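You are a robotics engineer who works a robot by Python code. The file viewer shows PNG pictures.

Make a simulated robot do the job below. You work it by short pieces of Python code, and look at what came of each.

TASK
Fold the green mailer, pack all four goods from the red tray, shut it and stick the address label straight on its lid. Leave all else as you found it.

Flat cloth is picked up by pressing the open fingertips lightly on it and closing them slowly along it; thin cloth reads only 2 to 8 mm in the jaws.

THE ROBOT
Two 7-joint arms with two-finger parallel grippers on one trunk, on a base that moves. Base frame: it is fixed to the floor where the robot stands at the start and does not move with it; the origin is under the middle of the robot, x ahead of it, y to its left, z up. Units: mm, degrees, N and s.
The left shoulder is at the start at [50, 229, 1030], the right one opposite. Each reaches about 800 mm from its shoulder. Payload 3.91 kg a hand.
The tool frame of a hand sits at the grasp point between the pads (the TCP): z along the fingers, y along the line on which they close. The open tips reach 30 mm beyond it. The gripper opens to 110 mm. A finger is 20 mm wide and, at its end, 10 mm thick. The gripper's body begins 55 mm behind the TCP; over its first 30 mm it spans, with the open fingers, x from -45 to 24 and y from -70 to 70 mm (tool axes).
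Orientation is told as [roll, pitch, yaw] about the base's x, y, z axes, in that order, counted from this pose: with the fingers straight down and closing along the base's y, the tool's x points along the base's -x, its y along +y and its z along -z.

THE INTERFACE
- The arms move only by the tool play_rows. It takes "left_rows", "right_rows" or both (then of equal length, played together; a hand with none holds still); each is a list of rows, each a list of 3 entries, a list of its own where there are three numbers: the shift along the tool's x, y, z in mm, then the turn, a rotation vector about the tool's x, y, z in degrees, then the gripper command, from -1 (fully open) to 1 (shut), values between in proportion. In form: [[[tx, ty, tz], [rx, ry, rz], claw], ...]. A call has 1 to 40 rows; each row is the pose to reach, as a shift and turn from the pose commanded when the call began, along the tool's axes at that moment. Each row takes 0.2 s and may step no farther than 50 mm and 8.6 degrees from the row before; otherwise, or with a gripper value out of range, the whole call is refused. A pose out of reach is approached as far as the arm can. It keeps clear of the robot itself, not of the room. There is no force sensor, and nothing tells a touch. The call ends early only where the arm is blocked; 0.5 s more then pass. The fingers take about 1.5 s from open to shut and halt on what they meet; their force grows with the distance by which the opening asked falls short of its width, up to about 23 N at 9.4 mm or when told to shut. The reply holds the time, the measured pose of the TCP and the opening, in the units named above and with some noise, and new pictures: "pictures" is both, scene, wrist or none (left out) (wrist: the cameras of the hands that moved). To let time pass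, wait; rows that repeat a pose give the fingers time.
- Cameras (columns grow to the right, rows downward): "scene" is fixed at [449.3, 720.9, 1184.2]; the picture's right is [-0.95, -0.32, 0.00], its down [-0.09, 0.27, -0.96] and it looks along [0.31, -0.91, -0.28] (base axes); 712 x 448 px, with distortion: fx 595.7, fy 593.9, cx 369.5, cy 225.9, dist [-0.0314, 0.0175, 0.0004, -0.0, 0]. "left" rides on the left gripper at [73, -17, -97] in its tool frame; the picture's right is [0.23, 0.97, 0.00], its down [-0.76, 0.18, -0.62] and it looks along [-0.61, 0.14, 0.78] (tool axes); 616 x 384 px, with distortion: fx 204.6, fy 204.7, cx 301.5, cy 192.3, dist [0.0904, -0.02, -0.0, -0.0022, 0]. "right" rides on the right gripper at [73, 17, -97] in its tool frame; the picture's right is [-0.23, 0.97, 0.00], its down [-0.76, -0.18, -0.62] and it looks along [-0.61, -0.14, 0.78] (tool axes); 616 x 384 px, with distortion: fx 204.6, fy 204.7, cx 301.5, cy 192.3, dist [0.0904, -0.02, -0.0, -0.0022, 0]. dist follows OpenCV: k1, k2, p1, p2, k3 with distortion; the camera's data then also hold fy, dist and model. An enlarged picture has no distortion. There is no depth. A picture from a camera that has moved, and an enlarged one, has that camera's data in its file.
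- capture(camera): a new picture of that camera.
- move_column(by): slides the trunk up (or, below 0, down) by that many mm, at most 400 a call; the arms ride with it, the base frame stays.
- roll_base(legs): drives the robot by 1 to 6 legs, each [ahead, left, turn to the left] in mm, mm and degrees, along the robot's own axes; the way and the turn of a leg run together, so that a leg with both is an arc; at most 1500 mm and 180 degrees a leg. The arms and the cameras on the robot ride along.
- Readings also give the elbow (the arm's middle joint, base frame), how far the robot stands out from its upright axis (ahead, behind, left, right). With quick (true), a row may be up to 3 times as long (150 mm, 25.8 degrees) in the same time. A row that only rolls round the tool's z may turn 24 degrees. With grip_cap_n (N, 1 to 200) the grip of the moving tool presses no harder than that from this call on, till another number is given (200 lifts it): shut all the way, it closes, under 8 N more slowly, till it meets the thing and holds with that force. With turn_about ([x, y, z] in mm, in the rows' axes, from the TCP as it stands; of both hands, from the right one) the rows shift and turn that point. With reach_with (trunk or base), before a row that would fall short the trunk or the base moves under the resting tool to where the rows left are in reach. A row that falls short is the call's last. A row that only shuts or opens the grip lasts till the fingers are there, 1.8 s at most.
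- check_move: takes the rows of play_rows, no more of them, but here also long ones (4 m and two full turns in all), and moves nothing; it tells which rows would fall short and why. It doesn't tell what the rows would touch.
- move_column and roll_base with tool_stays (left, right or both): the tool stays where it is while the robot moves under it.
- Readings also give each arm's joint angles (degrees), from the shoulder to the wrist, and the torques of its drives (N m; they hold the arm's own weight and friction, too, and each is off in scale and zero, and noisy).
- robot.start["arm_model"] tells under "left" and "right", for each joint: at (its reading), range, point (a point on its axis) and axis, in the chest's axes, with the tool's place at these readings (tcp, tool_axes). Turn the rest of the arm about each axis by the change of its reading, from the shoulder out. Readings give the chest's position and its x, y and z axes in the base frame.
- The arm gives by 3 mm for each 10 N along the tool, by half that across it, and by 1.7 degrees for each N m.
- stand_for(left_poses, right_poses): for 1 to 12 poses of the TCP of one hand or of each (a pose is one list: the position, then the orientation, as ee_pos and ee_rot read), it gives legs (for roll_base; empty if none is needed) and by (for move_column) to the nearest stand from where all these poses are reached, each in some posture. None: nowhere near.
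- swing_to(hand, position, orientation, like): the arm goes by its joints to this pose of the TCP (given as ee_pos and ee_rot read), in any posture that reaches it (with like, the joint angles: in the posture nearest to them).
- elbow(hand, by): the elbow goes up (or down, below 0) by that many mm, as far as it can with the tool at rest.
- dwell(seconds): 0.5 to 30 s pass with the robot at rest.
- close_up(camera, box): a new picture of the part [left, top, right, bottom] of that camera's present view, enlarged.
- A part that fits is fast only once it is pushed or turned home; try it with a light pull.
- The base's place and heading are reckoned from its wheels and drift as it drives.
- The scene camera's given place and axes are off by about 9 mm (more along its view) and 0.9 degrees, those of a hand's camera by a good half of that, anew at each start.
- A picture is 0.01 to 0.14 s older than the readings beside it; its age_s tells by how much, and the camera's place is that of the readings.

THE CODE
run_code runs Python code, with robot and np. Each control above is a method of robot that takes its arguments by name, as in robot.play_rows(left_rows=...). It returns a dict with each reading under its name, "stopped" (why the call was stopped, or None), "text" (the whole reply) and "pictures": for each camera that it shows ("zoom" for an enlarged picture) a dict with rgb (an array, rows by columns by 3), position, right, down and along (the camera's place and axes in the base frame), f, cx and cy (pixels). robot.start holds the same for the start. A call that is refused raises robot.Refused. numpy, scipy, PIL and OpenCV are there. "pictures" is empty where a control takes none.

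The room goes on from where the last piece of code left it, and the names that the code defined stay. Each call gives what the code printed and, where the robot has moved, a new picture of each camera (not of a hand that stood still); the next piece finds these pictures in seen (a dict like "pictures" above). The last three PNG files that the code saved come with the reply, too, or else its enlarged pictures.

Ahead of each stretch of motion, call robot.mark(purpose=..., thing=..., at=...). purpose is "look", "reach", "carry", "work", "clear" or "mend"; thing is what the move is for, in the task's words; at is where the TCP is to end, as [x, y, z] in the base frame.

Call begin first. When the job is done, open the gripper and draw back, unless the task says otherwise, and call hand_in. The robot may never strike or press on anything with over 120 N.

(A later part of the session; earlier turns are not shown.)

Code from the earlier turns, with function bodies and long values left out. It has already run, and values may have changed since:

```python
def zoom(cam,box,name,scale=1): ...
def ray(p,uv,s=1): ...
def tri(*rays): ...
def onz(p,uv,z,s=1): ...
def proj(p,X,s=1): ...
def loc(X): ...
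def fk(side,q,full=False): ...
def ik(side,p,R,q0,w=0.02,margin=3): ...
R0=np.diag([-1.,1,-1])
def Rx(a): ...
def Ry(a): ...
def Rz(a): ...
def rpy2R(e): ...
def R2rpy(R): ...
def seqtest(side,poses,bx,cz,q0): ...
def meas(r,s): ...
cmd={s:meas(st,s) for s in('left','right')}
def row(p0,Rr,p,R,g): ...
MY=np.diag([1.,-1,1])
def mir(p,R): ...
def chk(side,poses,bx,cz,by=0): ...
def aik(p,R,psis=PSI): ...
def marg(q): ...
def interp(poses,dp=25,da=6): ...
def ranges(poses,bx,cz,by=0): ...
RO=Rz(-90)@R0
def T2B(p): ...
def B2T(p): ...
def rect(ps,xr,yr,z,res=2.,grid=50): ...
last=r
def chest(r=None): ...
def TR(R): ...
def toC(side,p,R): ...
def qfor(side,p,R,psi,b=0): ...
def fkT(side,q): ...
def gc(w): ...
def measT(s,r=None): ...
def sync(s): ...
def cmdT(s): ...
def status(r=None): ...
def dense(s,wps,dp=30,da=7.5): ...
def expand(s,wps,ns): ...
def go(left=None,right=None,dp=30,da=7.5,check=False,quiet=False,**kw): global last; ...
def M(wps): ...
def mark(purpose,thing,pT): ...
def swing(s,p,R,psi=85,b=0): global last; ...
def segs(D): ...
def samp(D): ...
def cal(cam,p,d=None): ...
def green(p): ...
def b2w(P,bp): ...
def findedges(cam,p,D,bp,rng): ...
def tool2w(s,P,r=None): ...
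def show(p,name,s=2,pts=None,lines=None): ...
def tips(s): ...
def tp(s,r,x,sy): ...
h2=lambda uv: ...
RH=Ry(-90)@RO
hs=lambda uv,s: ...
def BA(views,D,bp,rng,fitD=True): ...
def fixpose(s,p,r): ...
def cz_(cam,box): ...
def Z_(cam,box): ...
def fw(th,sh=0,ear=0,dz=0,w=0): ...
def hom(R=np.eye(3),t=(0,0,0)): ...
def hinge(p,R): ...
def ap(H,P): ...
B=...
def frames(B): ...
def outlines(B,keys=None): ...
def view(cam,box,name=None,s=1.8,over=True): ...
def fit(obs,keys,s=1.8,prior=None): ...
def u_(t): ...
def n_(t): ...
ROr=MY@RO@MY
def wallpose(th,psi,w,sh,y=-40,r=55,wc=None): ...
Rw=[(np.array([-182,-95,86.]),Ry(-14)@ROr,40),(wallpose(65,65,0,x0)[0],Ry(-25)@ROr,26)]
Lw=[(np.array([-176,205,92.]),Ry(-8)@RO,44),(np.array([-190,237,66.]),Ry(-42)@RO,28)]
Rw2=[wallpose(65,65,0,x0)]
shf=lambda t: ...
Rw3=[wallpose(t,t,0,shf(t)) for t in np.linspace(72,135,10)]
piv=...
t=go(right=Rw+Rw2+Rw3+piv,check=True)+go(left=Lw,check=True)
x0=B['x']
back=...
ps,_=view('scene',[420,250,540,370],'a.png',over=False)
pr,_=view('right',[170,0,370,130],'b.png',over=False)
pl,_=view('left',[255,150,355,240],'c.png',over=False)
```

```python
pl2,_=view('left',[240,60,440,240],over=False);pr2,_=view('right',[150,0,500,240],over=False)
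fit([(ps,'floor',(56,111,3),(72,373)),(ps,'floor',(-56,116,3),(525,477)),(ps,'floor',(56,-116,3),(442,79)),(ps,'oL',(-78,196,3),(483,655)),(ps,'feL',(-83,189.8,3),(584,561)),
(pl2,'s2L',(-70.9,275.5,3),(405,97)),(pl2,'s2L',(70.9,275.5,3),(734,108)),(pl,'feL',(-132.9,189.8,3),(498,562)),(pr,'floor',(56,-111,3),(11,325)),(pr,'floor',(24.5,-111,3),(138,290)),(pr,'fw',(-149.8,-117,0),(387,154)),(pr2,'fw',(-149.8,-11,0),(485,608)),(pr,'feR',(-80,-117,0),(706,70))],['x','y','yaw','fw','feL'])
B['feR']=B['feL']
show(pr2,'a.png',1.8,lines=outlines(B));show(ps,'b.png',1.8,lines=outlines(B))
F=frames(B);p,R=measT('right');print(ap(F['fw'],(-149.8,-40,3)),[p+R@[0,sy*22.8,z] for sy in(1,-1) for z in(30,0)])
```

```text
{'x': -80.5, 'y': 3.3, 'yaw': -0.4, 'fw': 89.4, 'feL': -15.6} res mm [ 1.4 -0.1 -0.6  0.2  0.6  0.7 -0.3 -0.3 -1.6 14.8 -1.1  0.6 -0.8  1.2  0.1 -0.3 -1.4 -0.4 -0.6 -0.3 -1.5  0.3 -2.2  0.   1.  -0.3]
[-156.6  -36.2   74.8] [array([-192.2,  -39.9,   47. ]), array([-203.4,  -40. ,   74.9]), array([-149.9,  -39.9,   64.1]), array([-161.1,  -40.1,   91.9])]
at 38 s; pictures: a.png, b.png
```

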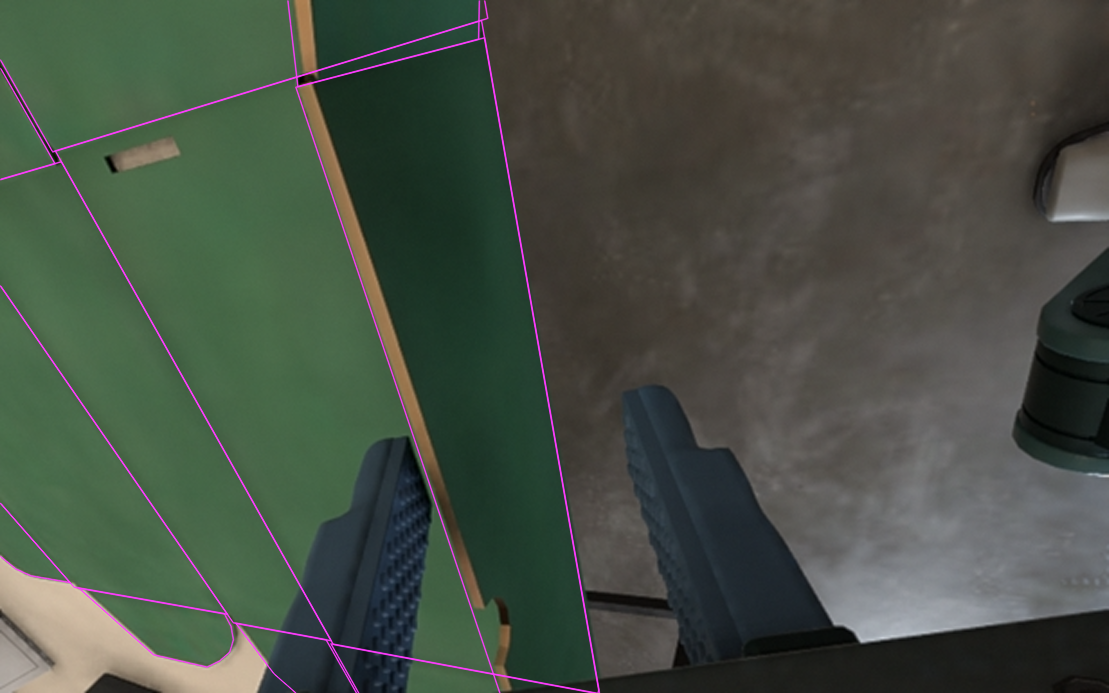

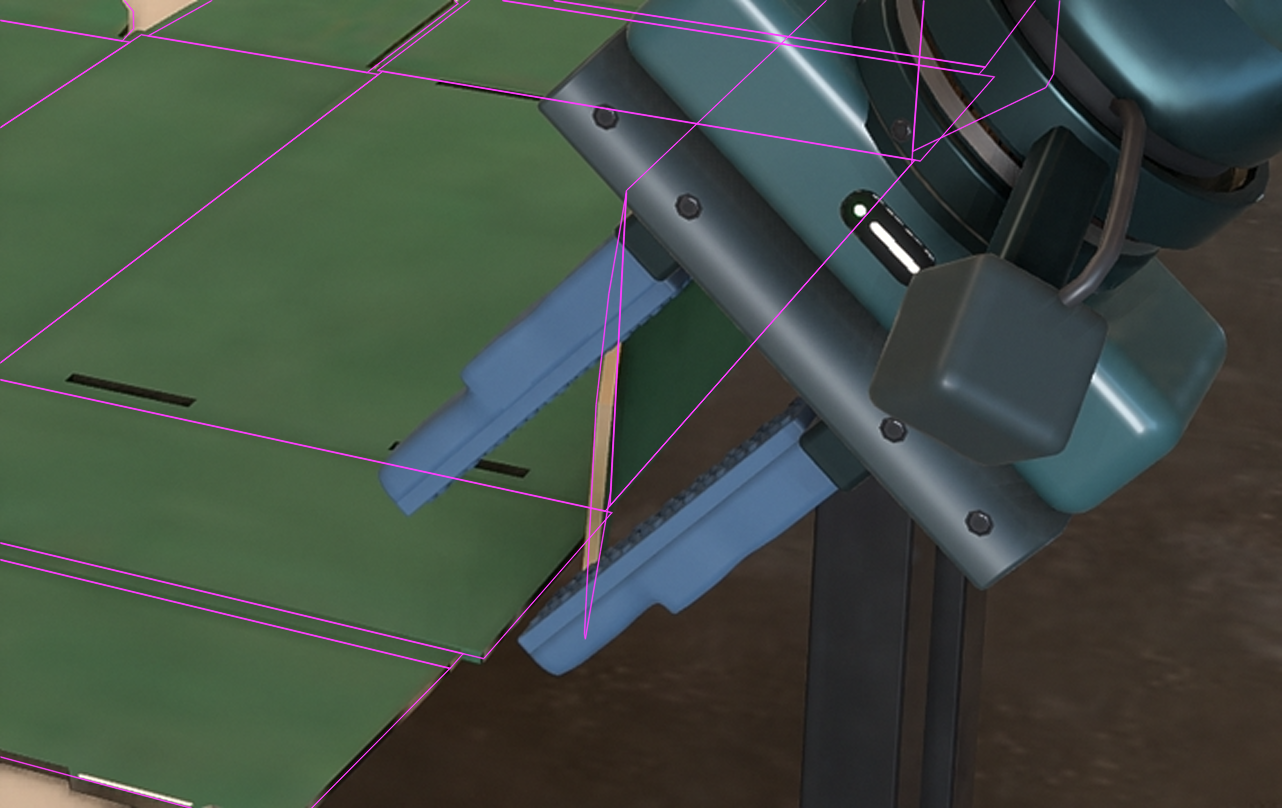

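```python
def pt_pose(th,xh,sig=30,tip=(-58,168),w=0):
    R=Rz(-sig)@RH;p=np.array([tip[0]-76.5,tip[1],0.])-30*R[:,2]
    return (Ry(th)@p+[xh,0,1.5],Ry(th)@R,w)
def be_pose(phi,xb,bw=86,gam=55,tip=(172,42),w=0):
    R=Rx(-(90-gam))@RO;p=np.array([0,tip[0]-117,tip[1]])-30*R[:,2]
    Q=Ry(90-bw)@Rz(phi)
    return (Q@p+[xb+76.5,117,1.5],Q@R,w)
def A_pose(al,xb,sig=30,tip=(-58,168),w=0):
    R=Rz(-sig)@RH;p=np.array([tip[0],tip[1]-120,0.])-30*R[:,2]
    return (Rx(al)@p+[xb,120,1.5],Rx(al)@R,w)
def B_pose(Po,tau,w,xb,far=False,xt=0,pit=20):
    R=Rx(-tau)@(Ry(-pit)@Rz(180)@R0 if far else R0)
    e=Rx(-tau)@np.array([0,1,0.])
    return (np.array([xb+xt,Po[0],Po[1]])-e*w/2-30*R[:,2],R,w)
print(be_pose(0,0)[1][:,2],B_pose((121.5,62),55,50,0)[1][:,2])
for sig in(30,45):
  xh=lambda t:-4-110*np.clip((t-55)/70,0,1)
  P_=[('pt%d'%t,)+pt_pose(t,xh(t),sig)[:2] for t in(0,25,45,65,90,115,135)]
  if sig==30:
    P_+=[('be%d'%t,)+be_pose(t,-80)[:2] for t in(0,45,90,135)]+[('A%d'%t,)+A_pose(t,-70)[:2] for t in(35,72)]
    P_+=[('B%d'%t,)+B_pose((121.5,62),t,50,-45)[:2] for t in(60,30,0)]+[('Bf%d'%t,)+B_pose((121.5,62),t,50,-45,True)[:2] for t in(60,30,0)]
  for bx,cz in((-480,430),(-450,440)):
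    print(sig,bx,cz);ranges(P_,bx,cz)
```

```text
[-0.1 -0.6 -0.8] [ 0.  -0.8 -0.6]
30 -480 430
    pt0  |.......++++###########+.....+###################++........... |.......++++#####################################++...........
   pt25  |.........+++#################################++.............. |.........+++################..+.++###########++..............
   pt45  |........+++################################+................. |........+++######################+++......++.................
   pt65  |..........+++++############################+................. |..........+++++############################+.................
   pt90  |....................+++######################++.............. |....................+++######################++..............
  pt115  |........................++++###################++............ |........................++++###################++............
  pt135  |............................+++++++###########++............. |............................+++++++##############++..........
    be0  |............++++++#############################+............. |............++++++#############################++............
   be45  |........+++##################################+++............. |............++++#######++++.......+++########+++.............
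   be90  |...........+++###################################+++......... |..............++.................+++++++#########+++.........
  be135  |..............++++#+++++++++++++++++++##############++++..... |..............++++#+++++........++++++##############++++.....
    A35  |.........+++#########++.######################++............. |.........+++################+++++++............+.............
    A72  |........+++..+###############################+++............. |........++......++###########################+++.............
    B60  |...........++++#########################++.....+............. |..............+++++++++++++++++++......+++####++.............
    B30  |..............++++++###########################+++........... |..............++++++###########################+++...........
     B0  |........................++++++####################++++....... |........................++++++####################++++.......
   Bf60  |..............+++++++#############+++..+..###++.............. |......++++###################################++..............
   Bf30  |.............+++##############################+++............ |............++++##############################+++............
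    Bf0  |..............+++#################################++++....... |............+++...........++++####################++++.......
30 -450 440
    pt0  |.......++++##########++.....++##################+++.......... |.......++++#####################################+++..........
   pt25  |.........++++################################++.............. |.........++++###############.+.+#############++..............
   pt45  |.........+++++++++++++++++++++++++++++++++++................. |.........+++++++++++++++++++++++++......++++.................
   pt65  |.........++++++###########################++................. |.........++++++##########################++..................
   pt90  |....................+++#####################++............... |....................+++#####################++...............
  pt115  |........................+++###################+++............ |........................+++###################+++............
  pt135  |...........................++++++#############++............. |...........................++++++###############+++..........
    be0  |.............+++++############################++............. |.............+++++############################+++............
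   be45  |........+++##################################++.............. |...........+++++#######++++......+++#########++..............
   be90  |..........+++###################################++++......... |..............++....................++++++++####++++.........
  be135  |..............++++++++++++......+++++++#############++++..... |..............+++++++++++........++++++#############++++.....
    A35  |.........+++###########.######################++............. |.........+++#############+.....................+.............
    A72  |.......++++..+##############################+++.............. |.......++++....+############################+++..............
    B60  |...........++++##########################+.....+............. |...............++++++++++++++++++......++#####++.............
    B30  |..............++++++###########################++............ |..............++++++###########################++............
     B0  |........................++++++####################++++....... |........................++++++####################++++.......
   Bf60  |...............++++++++###########+++..+.+###++.............. |.......+++###################################++..............
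   Bf30  |.............+++##############################+++............ |............++++##############################++.............
    Bf0  |..............+++#################################+++........ |............++++...........++++###################+++........
45 -480 430
    pt0  |.....+++++################++.....++##############++.......... |.....+++++#######################################++..........
   pt25  |........+++##################++.+..##########++.............. |........+++##################################++..............
   pt45  |.......+++#################################+................. |.......+++#################################+.................
   pt65  |..........++++############################++................. |..........++++############################++.................
   pt90  |.................+++########################++............... |.................+++########################++...............
  pt115  |....................++++###################+++............... |....................++++######################++.............
  pt135  |........................++++++############+++................ |........................++++++##################+++..........
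45 -450 440
    pt0  |......+++++###############++.....++##############++.......... |......+++++######################################++..........
   pt25  |........++++##############+++..++..###########+.............. |........++++##################################+..............
   pt45  |.......++++################################+................. |.......++++################################+.................
   pt65  |..........++++############################+.................. |..........++++############################+..................
   pt90  |.................+++#######################++................ |.................+++#######################++................
  pt115  |....................++++####################++............... |....................++++######################++.............
  pt135  |.......................+++++##############+++................ |.......................+++++####################++...........
at 38 s; pictures: none, as the robot has not moved
```

```python
mark('reach','green mailer, front ears',[-166,154,80])
last=robot.roll_base(legs=[[74,-6,0]],tool_stays='both');print(last['stopped'],last['robot x, y, heading']);sync('left');sync('right');status()
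def fe_pose(s,phi,w=0,d=35,r=50,Bb=None,fwa=None):
    Bb=dict(Bb or B);Bb['fe'+('L' if s>0 else 'R')]=phi
    if fwa is not None: Bb['fw']=fwa
    H=frames(Bb)['feL' if s>0 else 'feR'];R=RH if s>0 else MY@RH@MY
    return (ap(H,(-76.5-r-30,s*(117+d),1.5)),H[:3,:3]@R,w)
B['fw']=88.5
Lw=[fe_pose(1,-15,40,d=105,r=56),fe_pose(1,-15,40,d=75),fe_pose(1,-15,36)]
p=fe_pose(-1,0,44,d=-45,r=53);Rw=[p,fe_pose(-1,-5,44,d=0),fe_pose(-1,-15,36)]
t=go(Lw,Rw,check=True)
if 'short' not in t:
    go(Lw,Rw)
    pl,_=view('left',[170,0,490,240],'a.png');pr,_=view('right',[130,0,450,240],'b.png');ps,_=view('scene',[320,220,560,400],'c.png')
```

```text
None [196.4, -125.1, -10.7]
left T [-194.2  237.1   65.3] err [0. 0. 0.] rot [0. 0. 0.] gap 28.3 q [  48.   70. -105.  143.   -9.  -74.    8.]
right T [-185.7  -40.3   84.8] err [0. 0. 0.] rot [0. 0. 0.] gap 45.6 q [  66.   24. -100.  128.   39.  -95.   16.]
t 40.0 chest [-499.2    5.   397.5] stopped None
check 10 every row is in reach
NOTE ["left joints allow a turn about the tool's z of: [180.0, -190.0]", "right joints allow a turn about the tool's z of: [190.0, -180.0]"]
left T [-166.7  154.8   82.5] err [0.6 0.1 1.2] rot [-0.1  0.  -0.2] gap 36.6 q [ 65.  47. -90. 126.  64. -85.   5.]
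right T [-169.  -145.8   78.5] err [ 0.1  1.2 -2.8] rot [0.  0.  0.3] gap 35.7 q [ 64.  46. -89. 125.  64. -85.   4.]
t 43.0 chest [-498.8    5.   397.9] stopped None
at 43 s; pictures: scene, right, left, a.png, b.png, c.png
```

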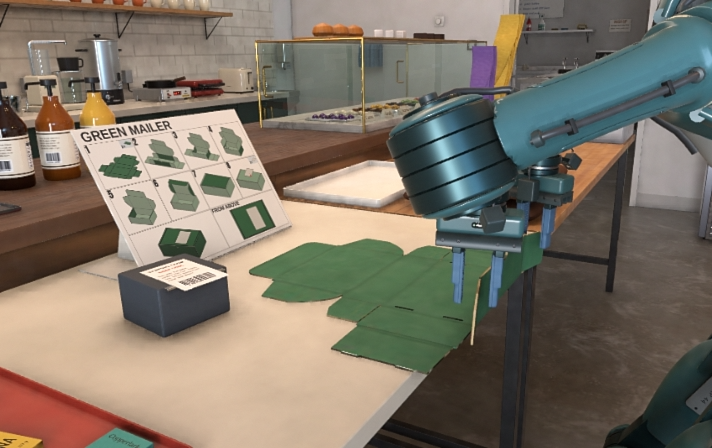

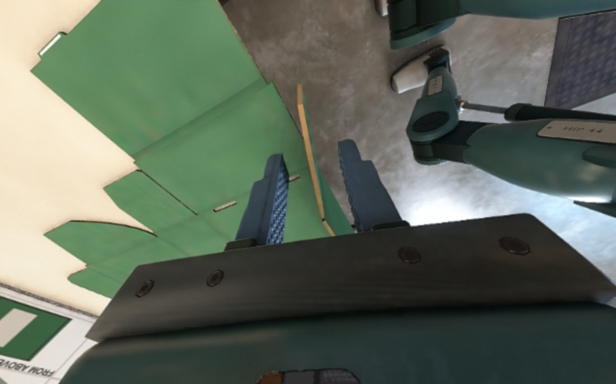

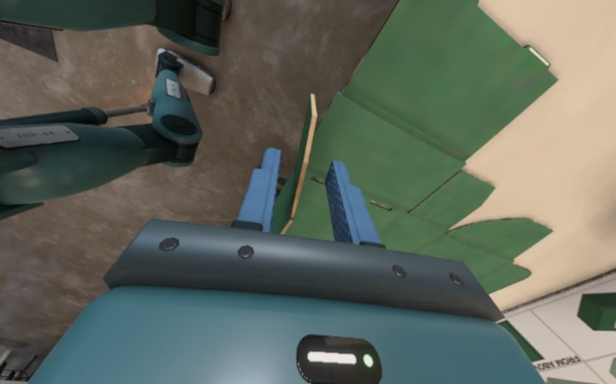

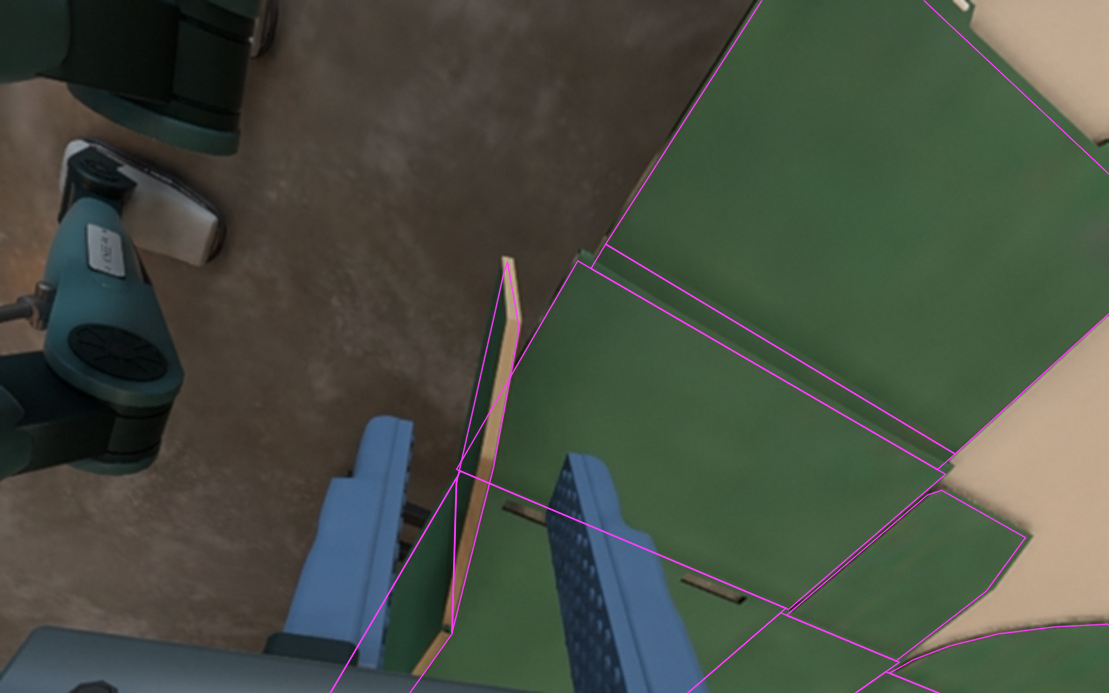

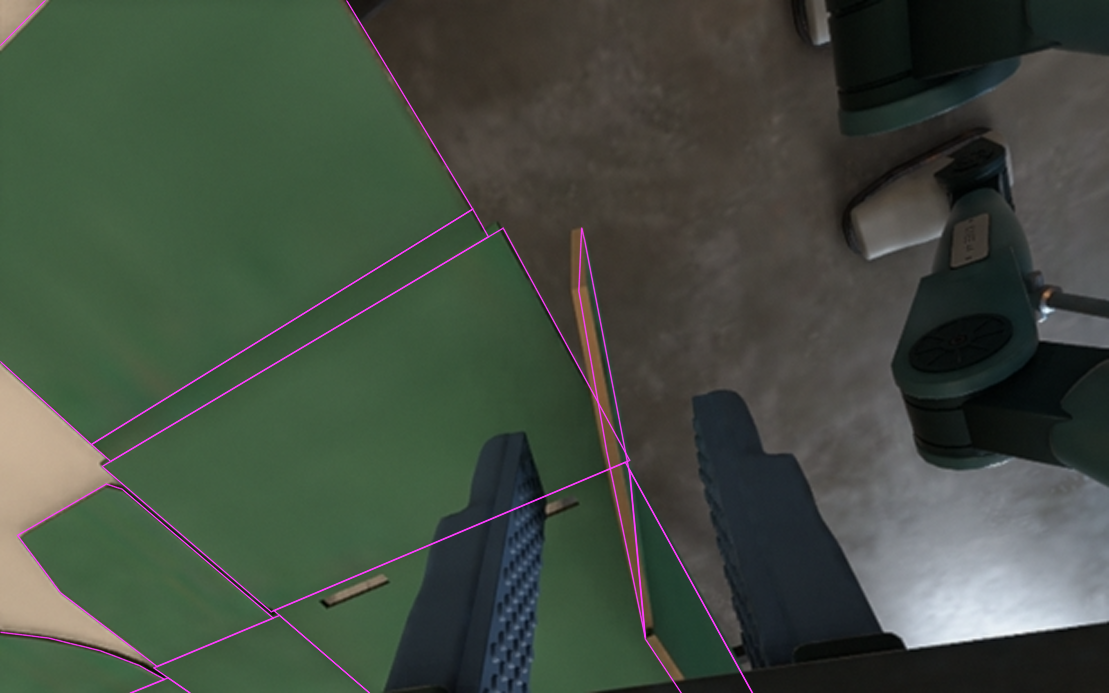

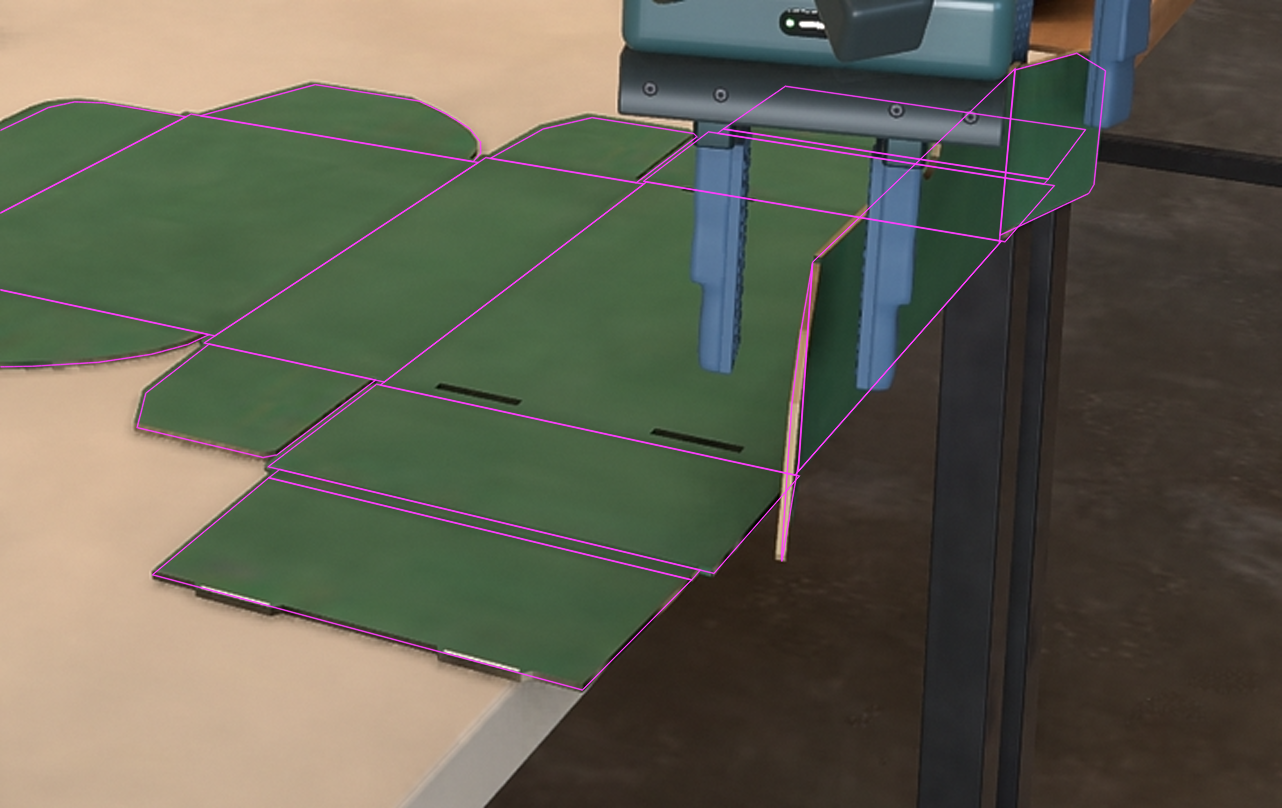

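```python
def ee(s,k=1.0):
    p,R=meas(last,s);cmd[s]=(cmd[s][0]+k*(p-cmd[s][0]),cmd[s][1])
ee('right');ee('left',.5)
def dwell(t):
    global last
    last=robot.dwell(seconds=t)
B.update(fw=87.5,y=3.8,x=-80.2)
both=lambda f:([f(1)],[f(-1)])
Lw=[fe_pose(1,-15,36),fe_pose(1,-15,0)]+[fe_pose(1,a,0) for a in np.linspace(-15,133,11)[1:]]
Rw=[fe_pose(-1,-15,36),fe_pose(-1,-15,0)]+[fe_pose(-1,a,0) for a in np.linspace(-15,133,11)[1:]]
t=go(Lw,Rw,check=True)
if 'short' not in t:
    mark('work','green mailer, front ears',Lw[-1][0])
    go(Lw,Rw);dwell(4);status()
    A_=[118,103,90]
    go([fe_pose(1,a,0) for a in A_]+[fe_pose(1,90,44)],[fe_pose(-1,a,0) for a in A_]+[fe_pose(-1,90,44)])
    B.update(feL=88,feR=88)
    pl,_=view('left',[170,0,490,240],'a.png');pr,_=view('right',[130,0,450,240],'b.png');ps,_=view('scene',[320,220,560,400],'c.png')
```

```text
check 22 every row is in reach
NOTE ["left joints allow a turn about the tool's z of: [40.0, -330.0]", "right joints allow a turn about the tool's z of: [330.0, -40.0]"]
left T [-133.3   97.2   82.8] err [ 0.7 -0.1  0.2] rot [ 0.1 -0.  -0.1] gap 2.0 q [  80.   33. -103.  116.   71.  -77. -137.]
right T [-133.7  -90.9   83.3] err [ 1.5 -1.9  0.7] rot [-0.1 -0.  -0.1] gap 2.1 q [  80.   33. -103.  115.   72.  -77. -137.]
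t 48.3 chest [-500.4    4.7  397. ] stopped None
left T [-133.5   97.    82.8] err [ 0.5 -0.2  0.2] rot [ 0.1 -0.  -0.2] gap 2.0 q [  80.   33. -103.  116.   71.  -77. -137.]
right T [-133.6  -91.1   83.3] err [ 1.6 -2.1  0.7] rot [ 0.1  0.1 -0.4] gap 2.1 q [  80.   33. -103.  115.   72.  -77. -137.]
t 52.4 chest [-500.4    4.8  397. ] stopped None
NOTE ["left joints allow a turn about the tool's z of: [70.0, -290.0]", "right joints allow a turn about the tool's z of: [290.0, -70.0]"]
left T [-122.5  121.8   83.5] err [2.  0.8 0.5] rot [-0.  -0.   0.2] gap 44.0 q [  77.   38.  -99.  115.   70.  -79. -100.]
right T [-125.9 -112.7   85.5] err [0.  0.2 2.5] rot [-0.1  0.1  0.2] gap 44.4 q [  77.   38.  -99.  115.   70.  -79. -100.]
t 54.4 chest [-499.7    5.6  399. ] stopped None
at 54 s; pictures: scene, right, left, a.png, b.png, c.png
```

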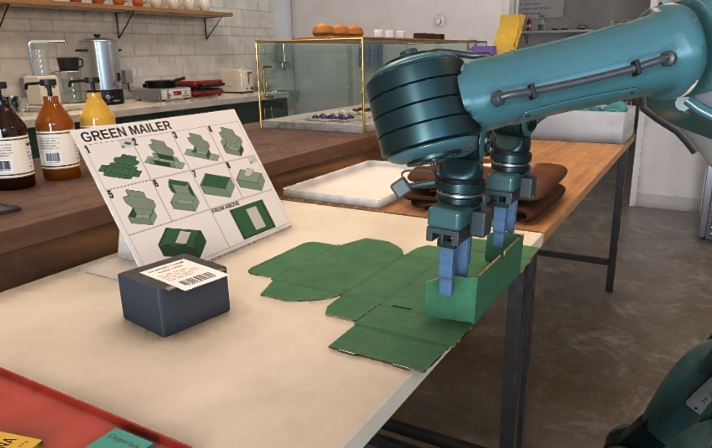

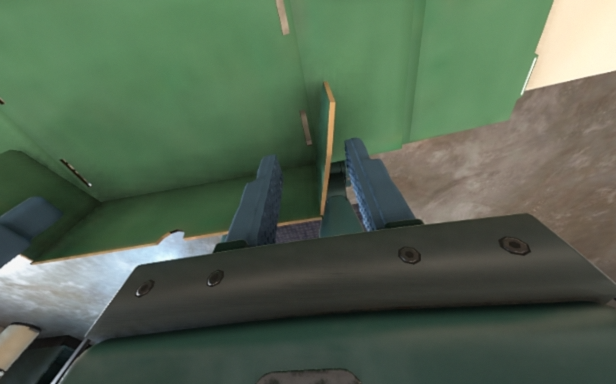

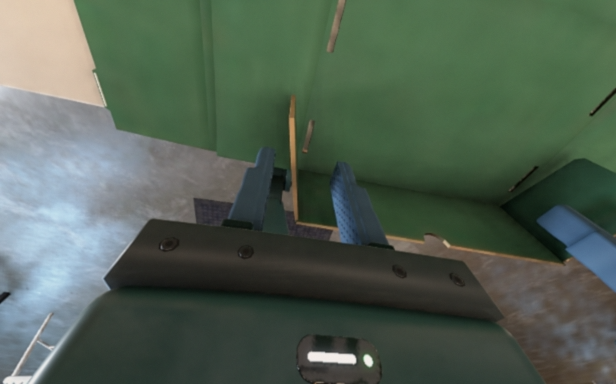

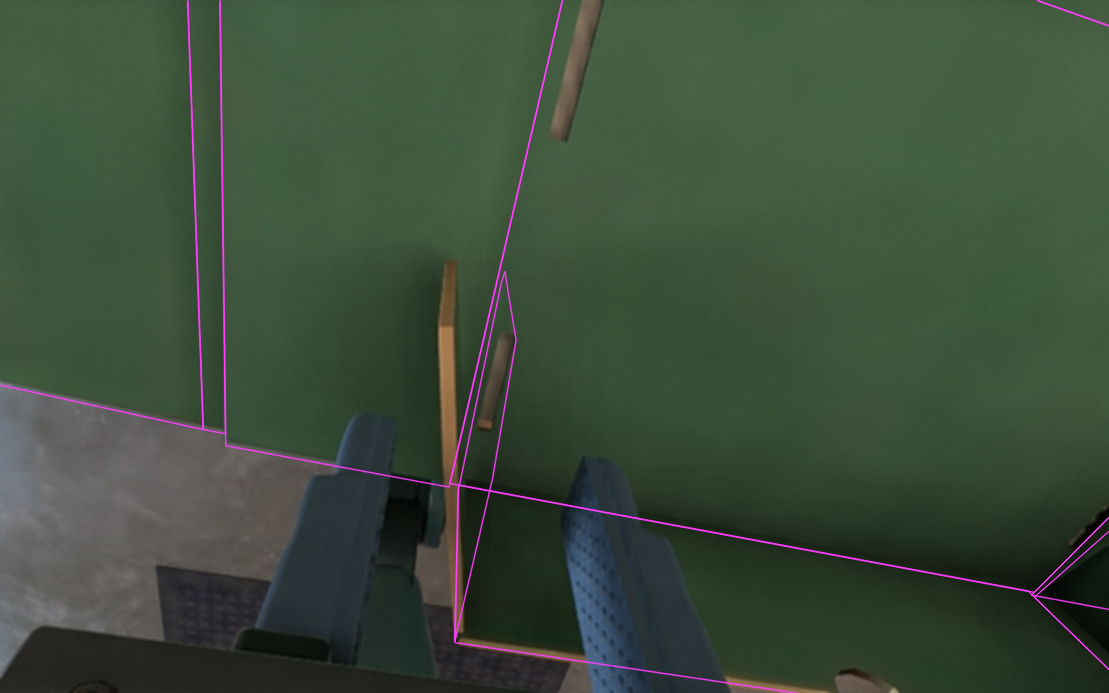

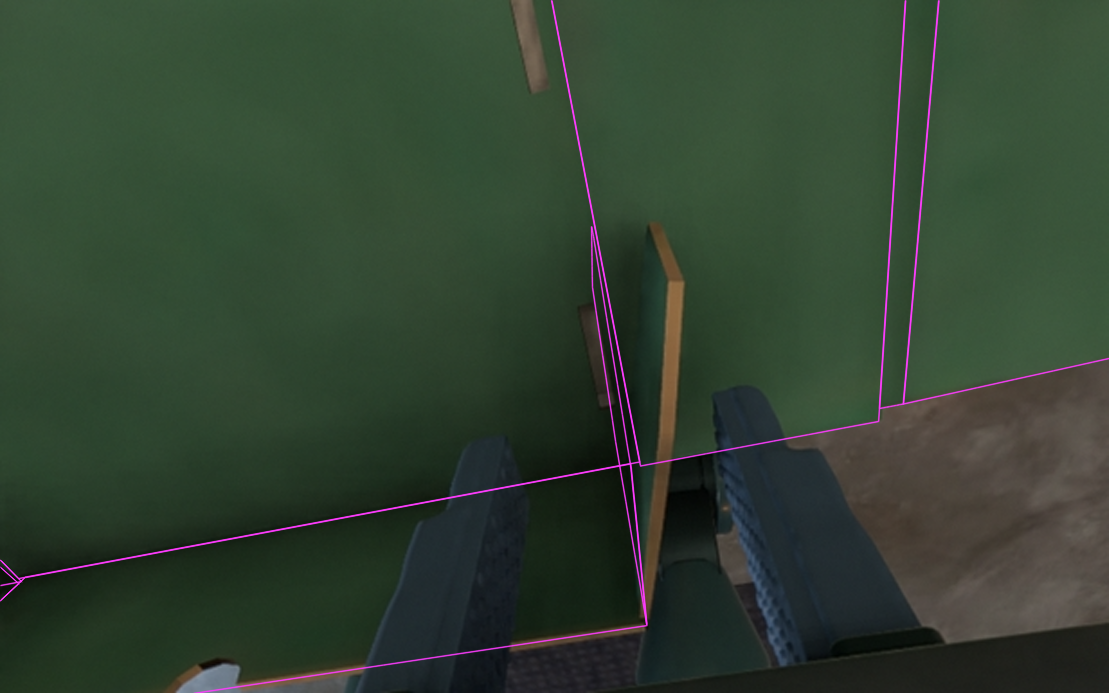

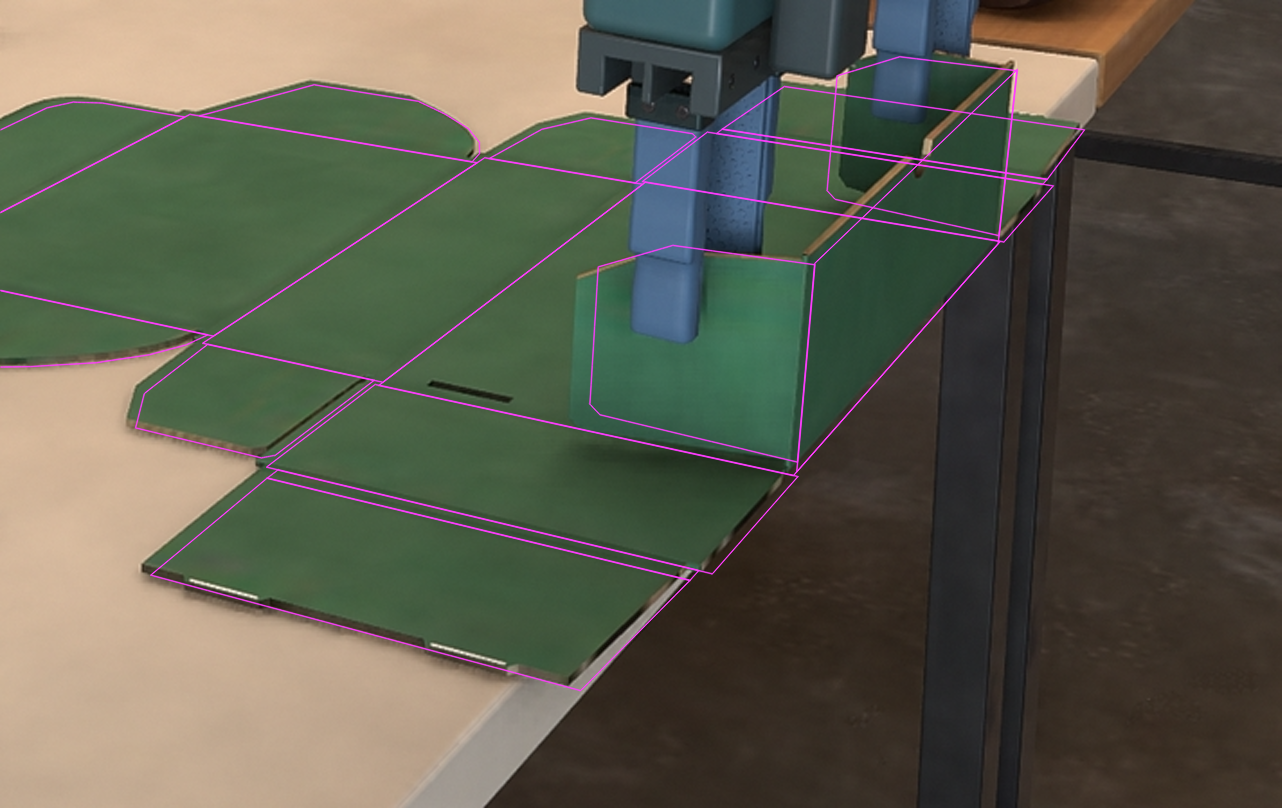

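```python
B.update(feL=76,feR=75,x=-79.5)
def inB(wp,s=1,Bb=None):
    """pose given for the left side in the box frame -> T frame, mirrored for s=-1"""
    Bb=Bb or B;p,R=np.array(wp[0],float),wp[1]
    if s<0: p,R=mir(p,R)
    Q=Rz(Bb['yaw']);return (Q@p+[Bb['x'],Bb['y'],0],Q@R)+tuple(wp[2:])
def LR(wps,Bb=None): return [inB(w,1,Bb) for w in wps],[inB(w,-1,Bb) for w in wps]
RS=lambda pit,sig=30:Rz(-sig)@Ry(-pit)@RO
g0=pt_pose(0,76.5,tip=(-61,168));zt=g0[1][:,2]
w=[((-44,121,112),Rz(-175)@R0,44),((-58,185,112),Rz(-60)@Ry(-15)@RO,36),((-72,222,92),RS(35,38),30),((-93,220,62),RS(52),28),((-111,212,32),RS(68),28),(g0[0]-32*zt+[0,0,2],g0[1],28)]
t=go(*LR(w),check=True)
if 'short' not in t:
    mark('clear','green mailer, front ears',inB(w[0])[0]);go(*LR(w[:1]),quiet=True)
    mark('reach','green mailer, side walls',inB(g0)[0]);go(*LR(w[1:]))
    pl,_=view('left',[200,0,460,240]);pr,_=view('right',[150,0,410,240]);ps,_=view('scene',[320,250,560,420])
    edge=T2B([[-132,-380,0],[-132,400,0]])
    for p,n in((pl,'a.png'),(pr,'b.png'),(ps,'c.png')): show(p,n,1.8,lines=outlines(B,['floor','oL','oR','s2L','s2R','feL','feR','fw'])+[edge])
```

```text
check 18 every row is in reach
NOTE ["left joints allow a turn about the tool's z of: [70.0, -280.0]", "right joints allow a turn about the tool's z of: [280.0, -70.0]"]
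NOTE ["left joints allow a turn about the tool's z of: [230.0, -120.0]", "right joints allow a turn about the tool's z of: [120.0, -230.0]"]
left T [-192.4  203.3    3.1] err [ 0.6 -0.2 -0.4] rot [-0.1 -0.  -0.1] gap 28.1 q [  14.   60.  -91.  104. -105.  -61.   54.]
right T [-194.3 -196.8    6.8] err [ 1.1 -2.3  3.3] rot [ 0.1 -0.2 -0. ] gap 28.5 q [  14.   60.  -91.  104. -104.  -61.   53.]
t 59.8 chest [-500.2    6.1  394.5] stopped None
at 60 s; pictures: scene, right, left, a.png, b.png, c.png
```

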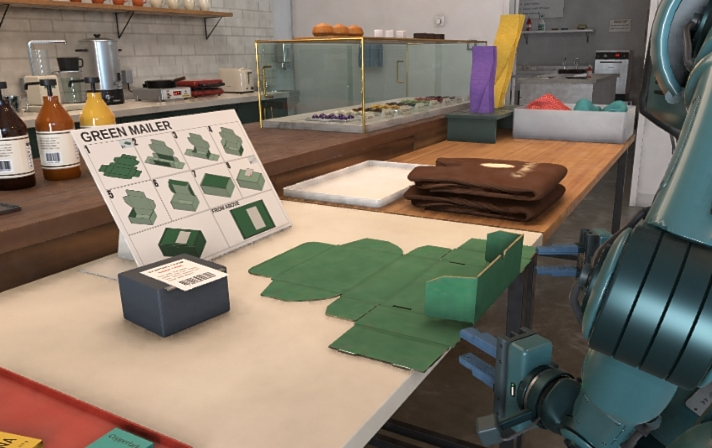

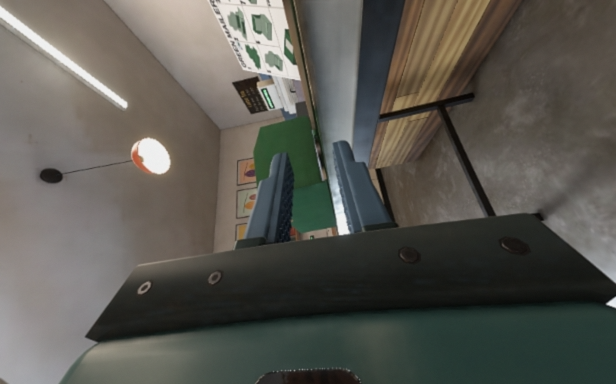

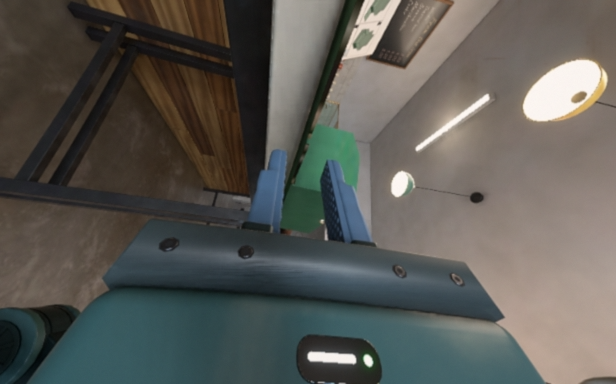

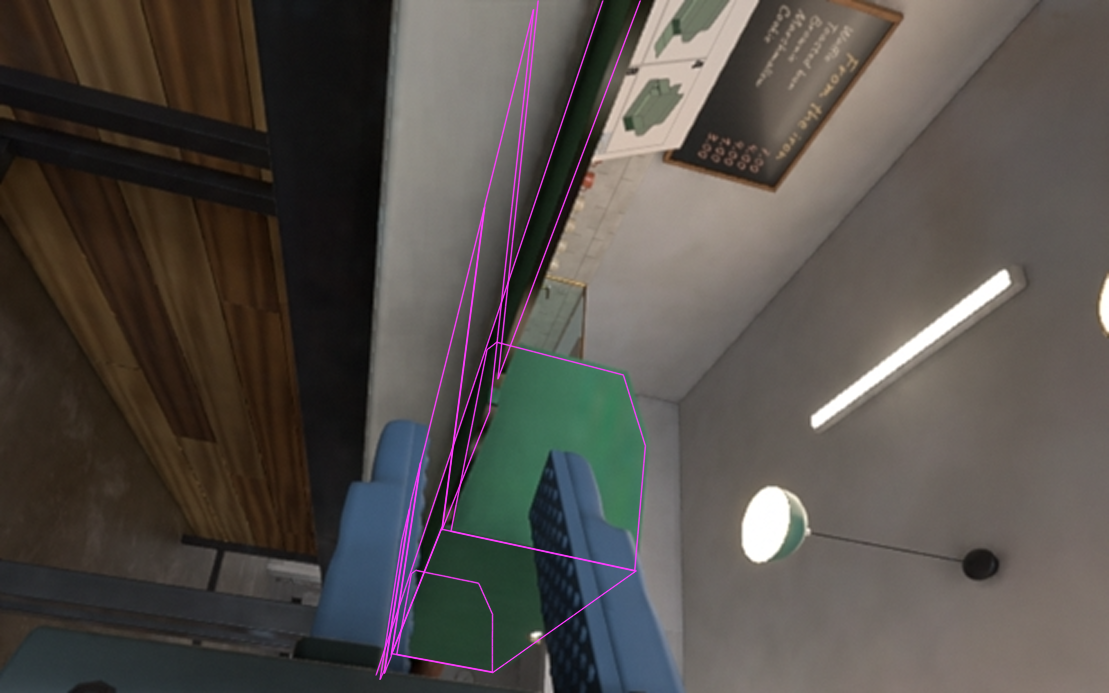

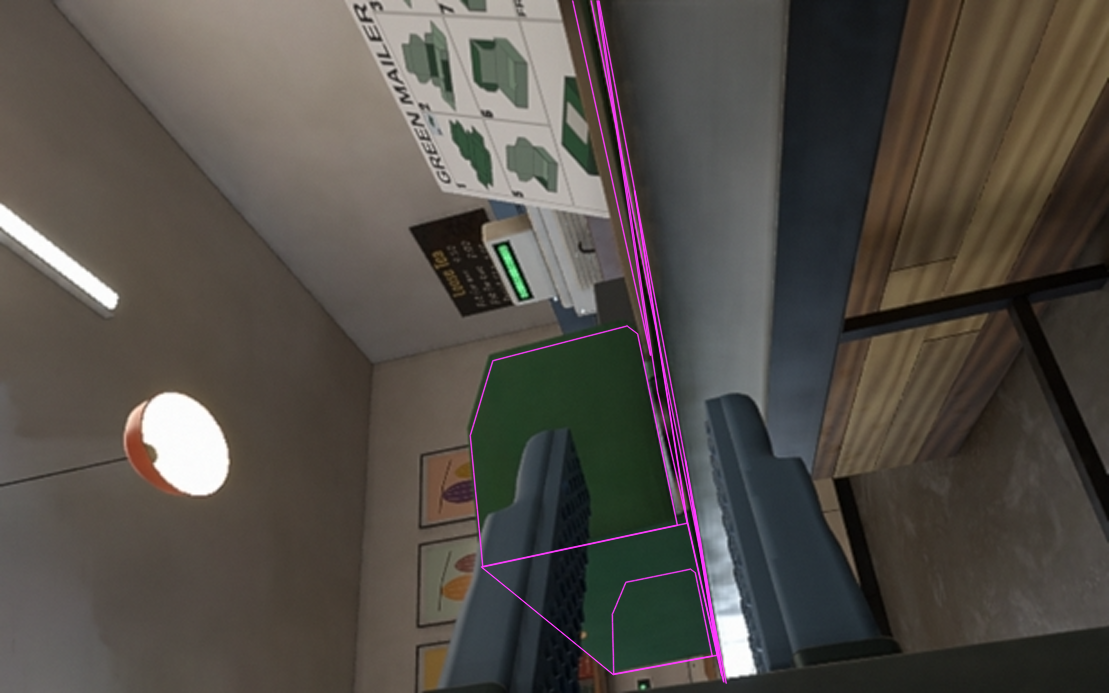

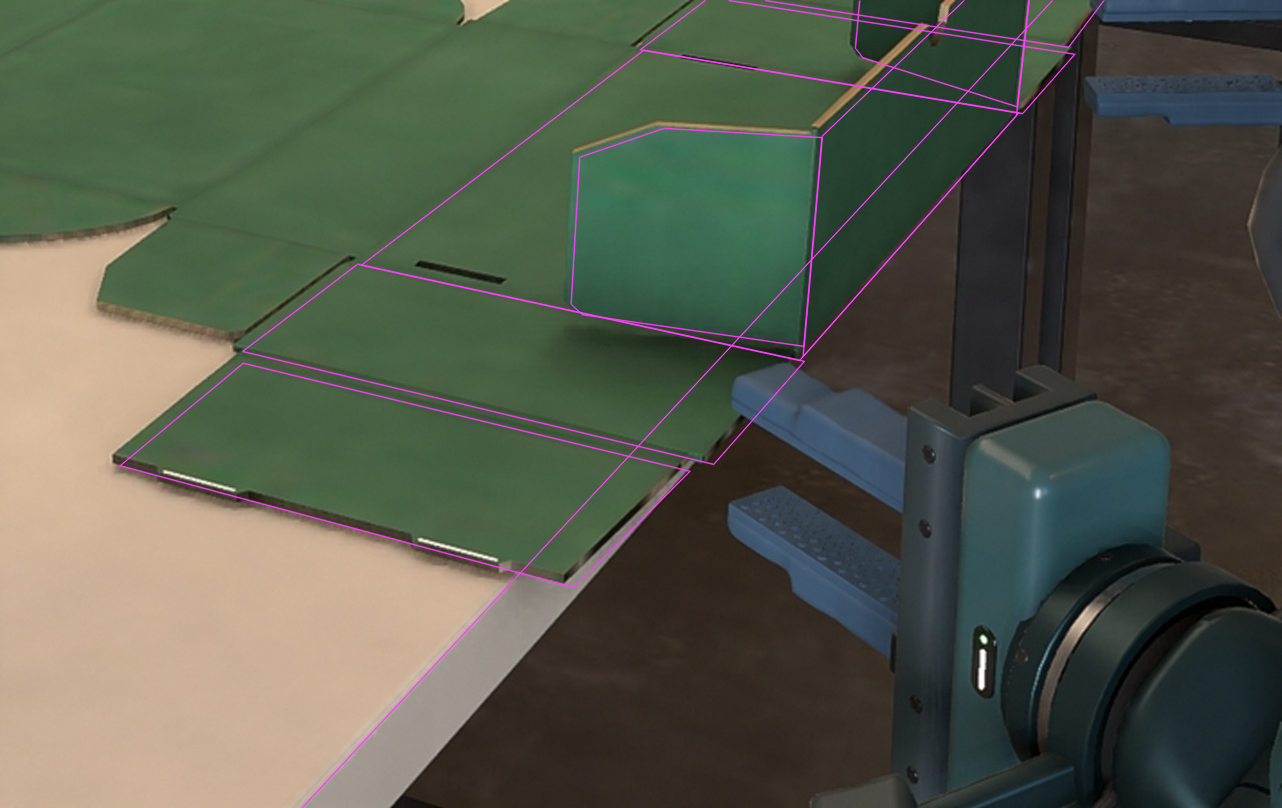

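```python
ee('right',.8);ee('left',.5)
B.update(x=-78.5)
TIP=(-62,168)
xh=lambda t:76.5-(128+B['x']+76.5)*np.clip((t-35)/90,0,1)
def ptw(t,w=0):
    p,R,_=pt_pose(t,xh(t),tip=TIP);return (p+[0,0,min(t/30,1)*1.2],R,w)
w1=[ptw(0,28)+(3,),ptw(0,0)]
w2=[ptw(t) for t in np.linspace(0,133,20)[1:]]
t=go(*LR(w1+w2),check=True)
if 'short' not in t:
    mark('work','green mailer, back wall',inB(w2[-1])[0])
    go(*LR(w1),quiet=False)
    if last['left_finger_gap']>1 and last['right_finger_gap']>1:
        go(*LR(w2[:9]))
        Bp=dict(B);Bp.update(pitch=63,bw=63,x=B['x']+xh(63)-76.5)
        p=Z_('scene',[230,130,590,400]);show(p,'a.png',1.8,lines=outlines(Bp))
```

```text
check 23 every row is in reach
NOTE ["left joints allow a turn about the tool's z of: [230.0, -120.0]", "right joints allow a turn about the tool's z of: [120.0, -230.0]"]
left T [-164.6  187.8    3.1] err [0.8 0.4 1.6] rot [-0.1  0.1 -0. ] gap 1.9 q [  18.   57.  -91.  102. -102.  -58.   53.]
right T [-166.2 -176.3    3. ] err [1.4 2.3 1.5] rot [-0.1 -0.2  0.3] gap 2.5 q [  16.   56.  -89.  102. -102.  -58.   52.]
t 61.4 chest [-500.4    5.6  399.3] stopped None
NOTE ["left joints allow a turn about the tool's z of: [160.0, -210.0]", "right joints allow a turn about the tool's z of: [210.0, -160.0]"]
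left T [-113.6  184.8  151. ] err [ 1.2 -2.3  1.7] rot [ 0.1 -0.6 -0.3] gap 2.5 q [ 73.  74. -95. 132.  63. -38. -33.]
right T [-115.9 -174.9  149.4] err [1.1 4.1 0.1] rot [ 0.4 -0.9  0. ] gap 2.1 q [ 74.  74. -96. 132.  61. -38. -30.]
t 63.6 chest [-500.7    6.5  400. ] stopped None
at 64 s; pictures: scene, right, left, a.png
```

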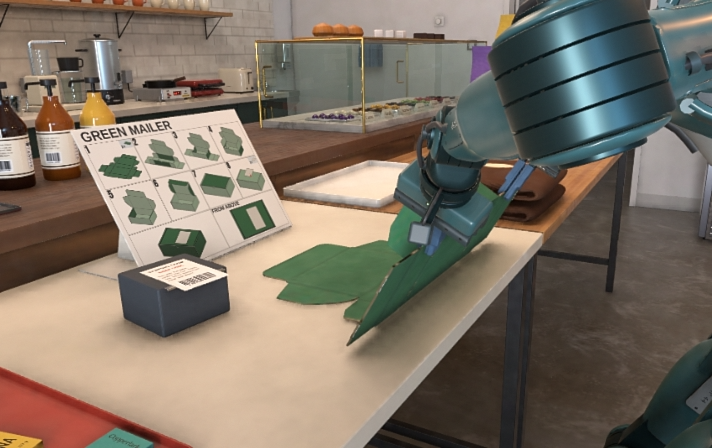

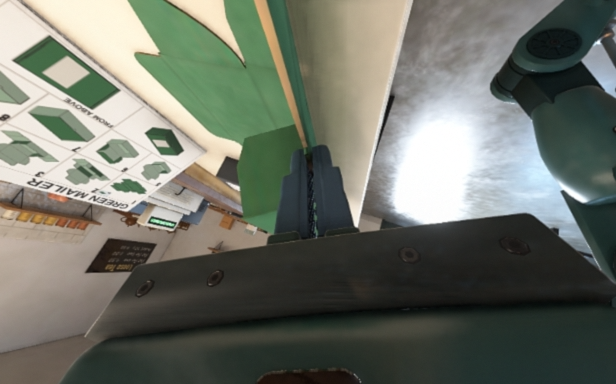

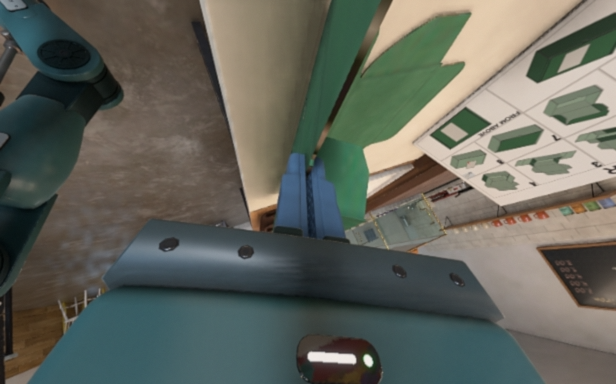

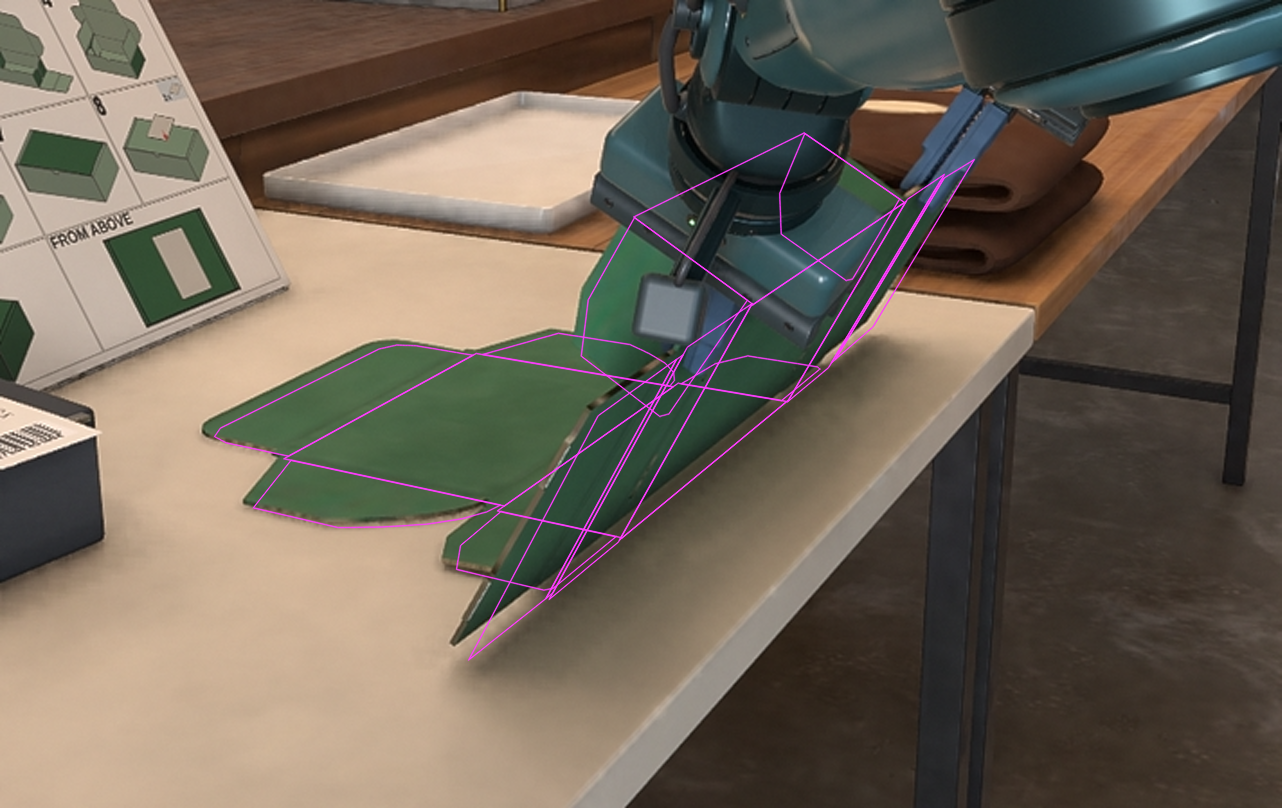

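```python
pl=Z_('left',[230,0,430,190]);pr=Z_('right',[190,0,390,190]);ps=Z_('scene',[330,240,450,360])
ks=['floor','oL','oR','s2L','s2R','beL','beR']
for p,n in((pl,'a.png'),(pr,'b.png'),(ps,'c.png')): show(p,n,1.8,lines=outlines(Bp,ks))
print(last['left_joint torques'],last['right_joint torques'])
```

```text
[5.99, 2.48, 4.86, 1.95, 0.1, 0.16, 0.16] [8.99, 0.87, 3.37, 1.04, 0.2, -0.14, 0.22]
at 64 s; pictures: a.png, b.png, c.png
```

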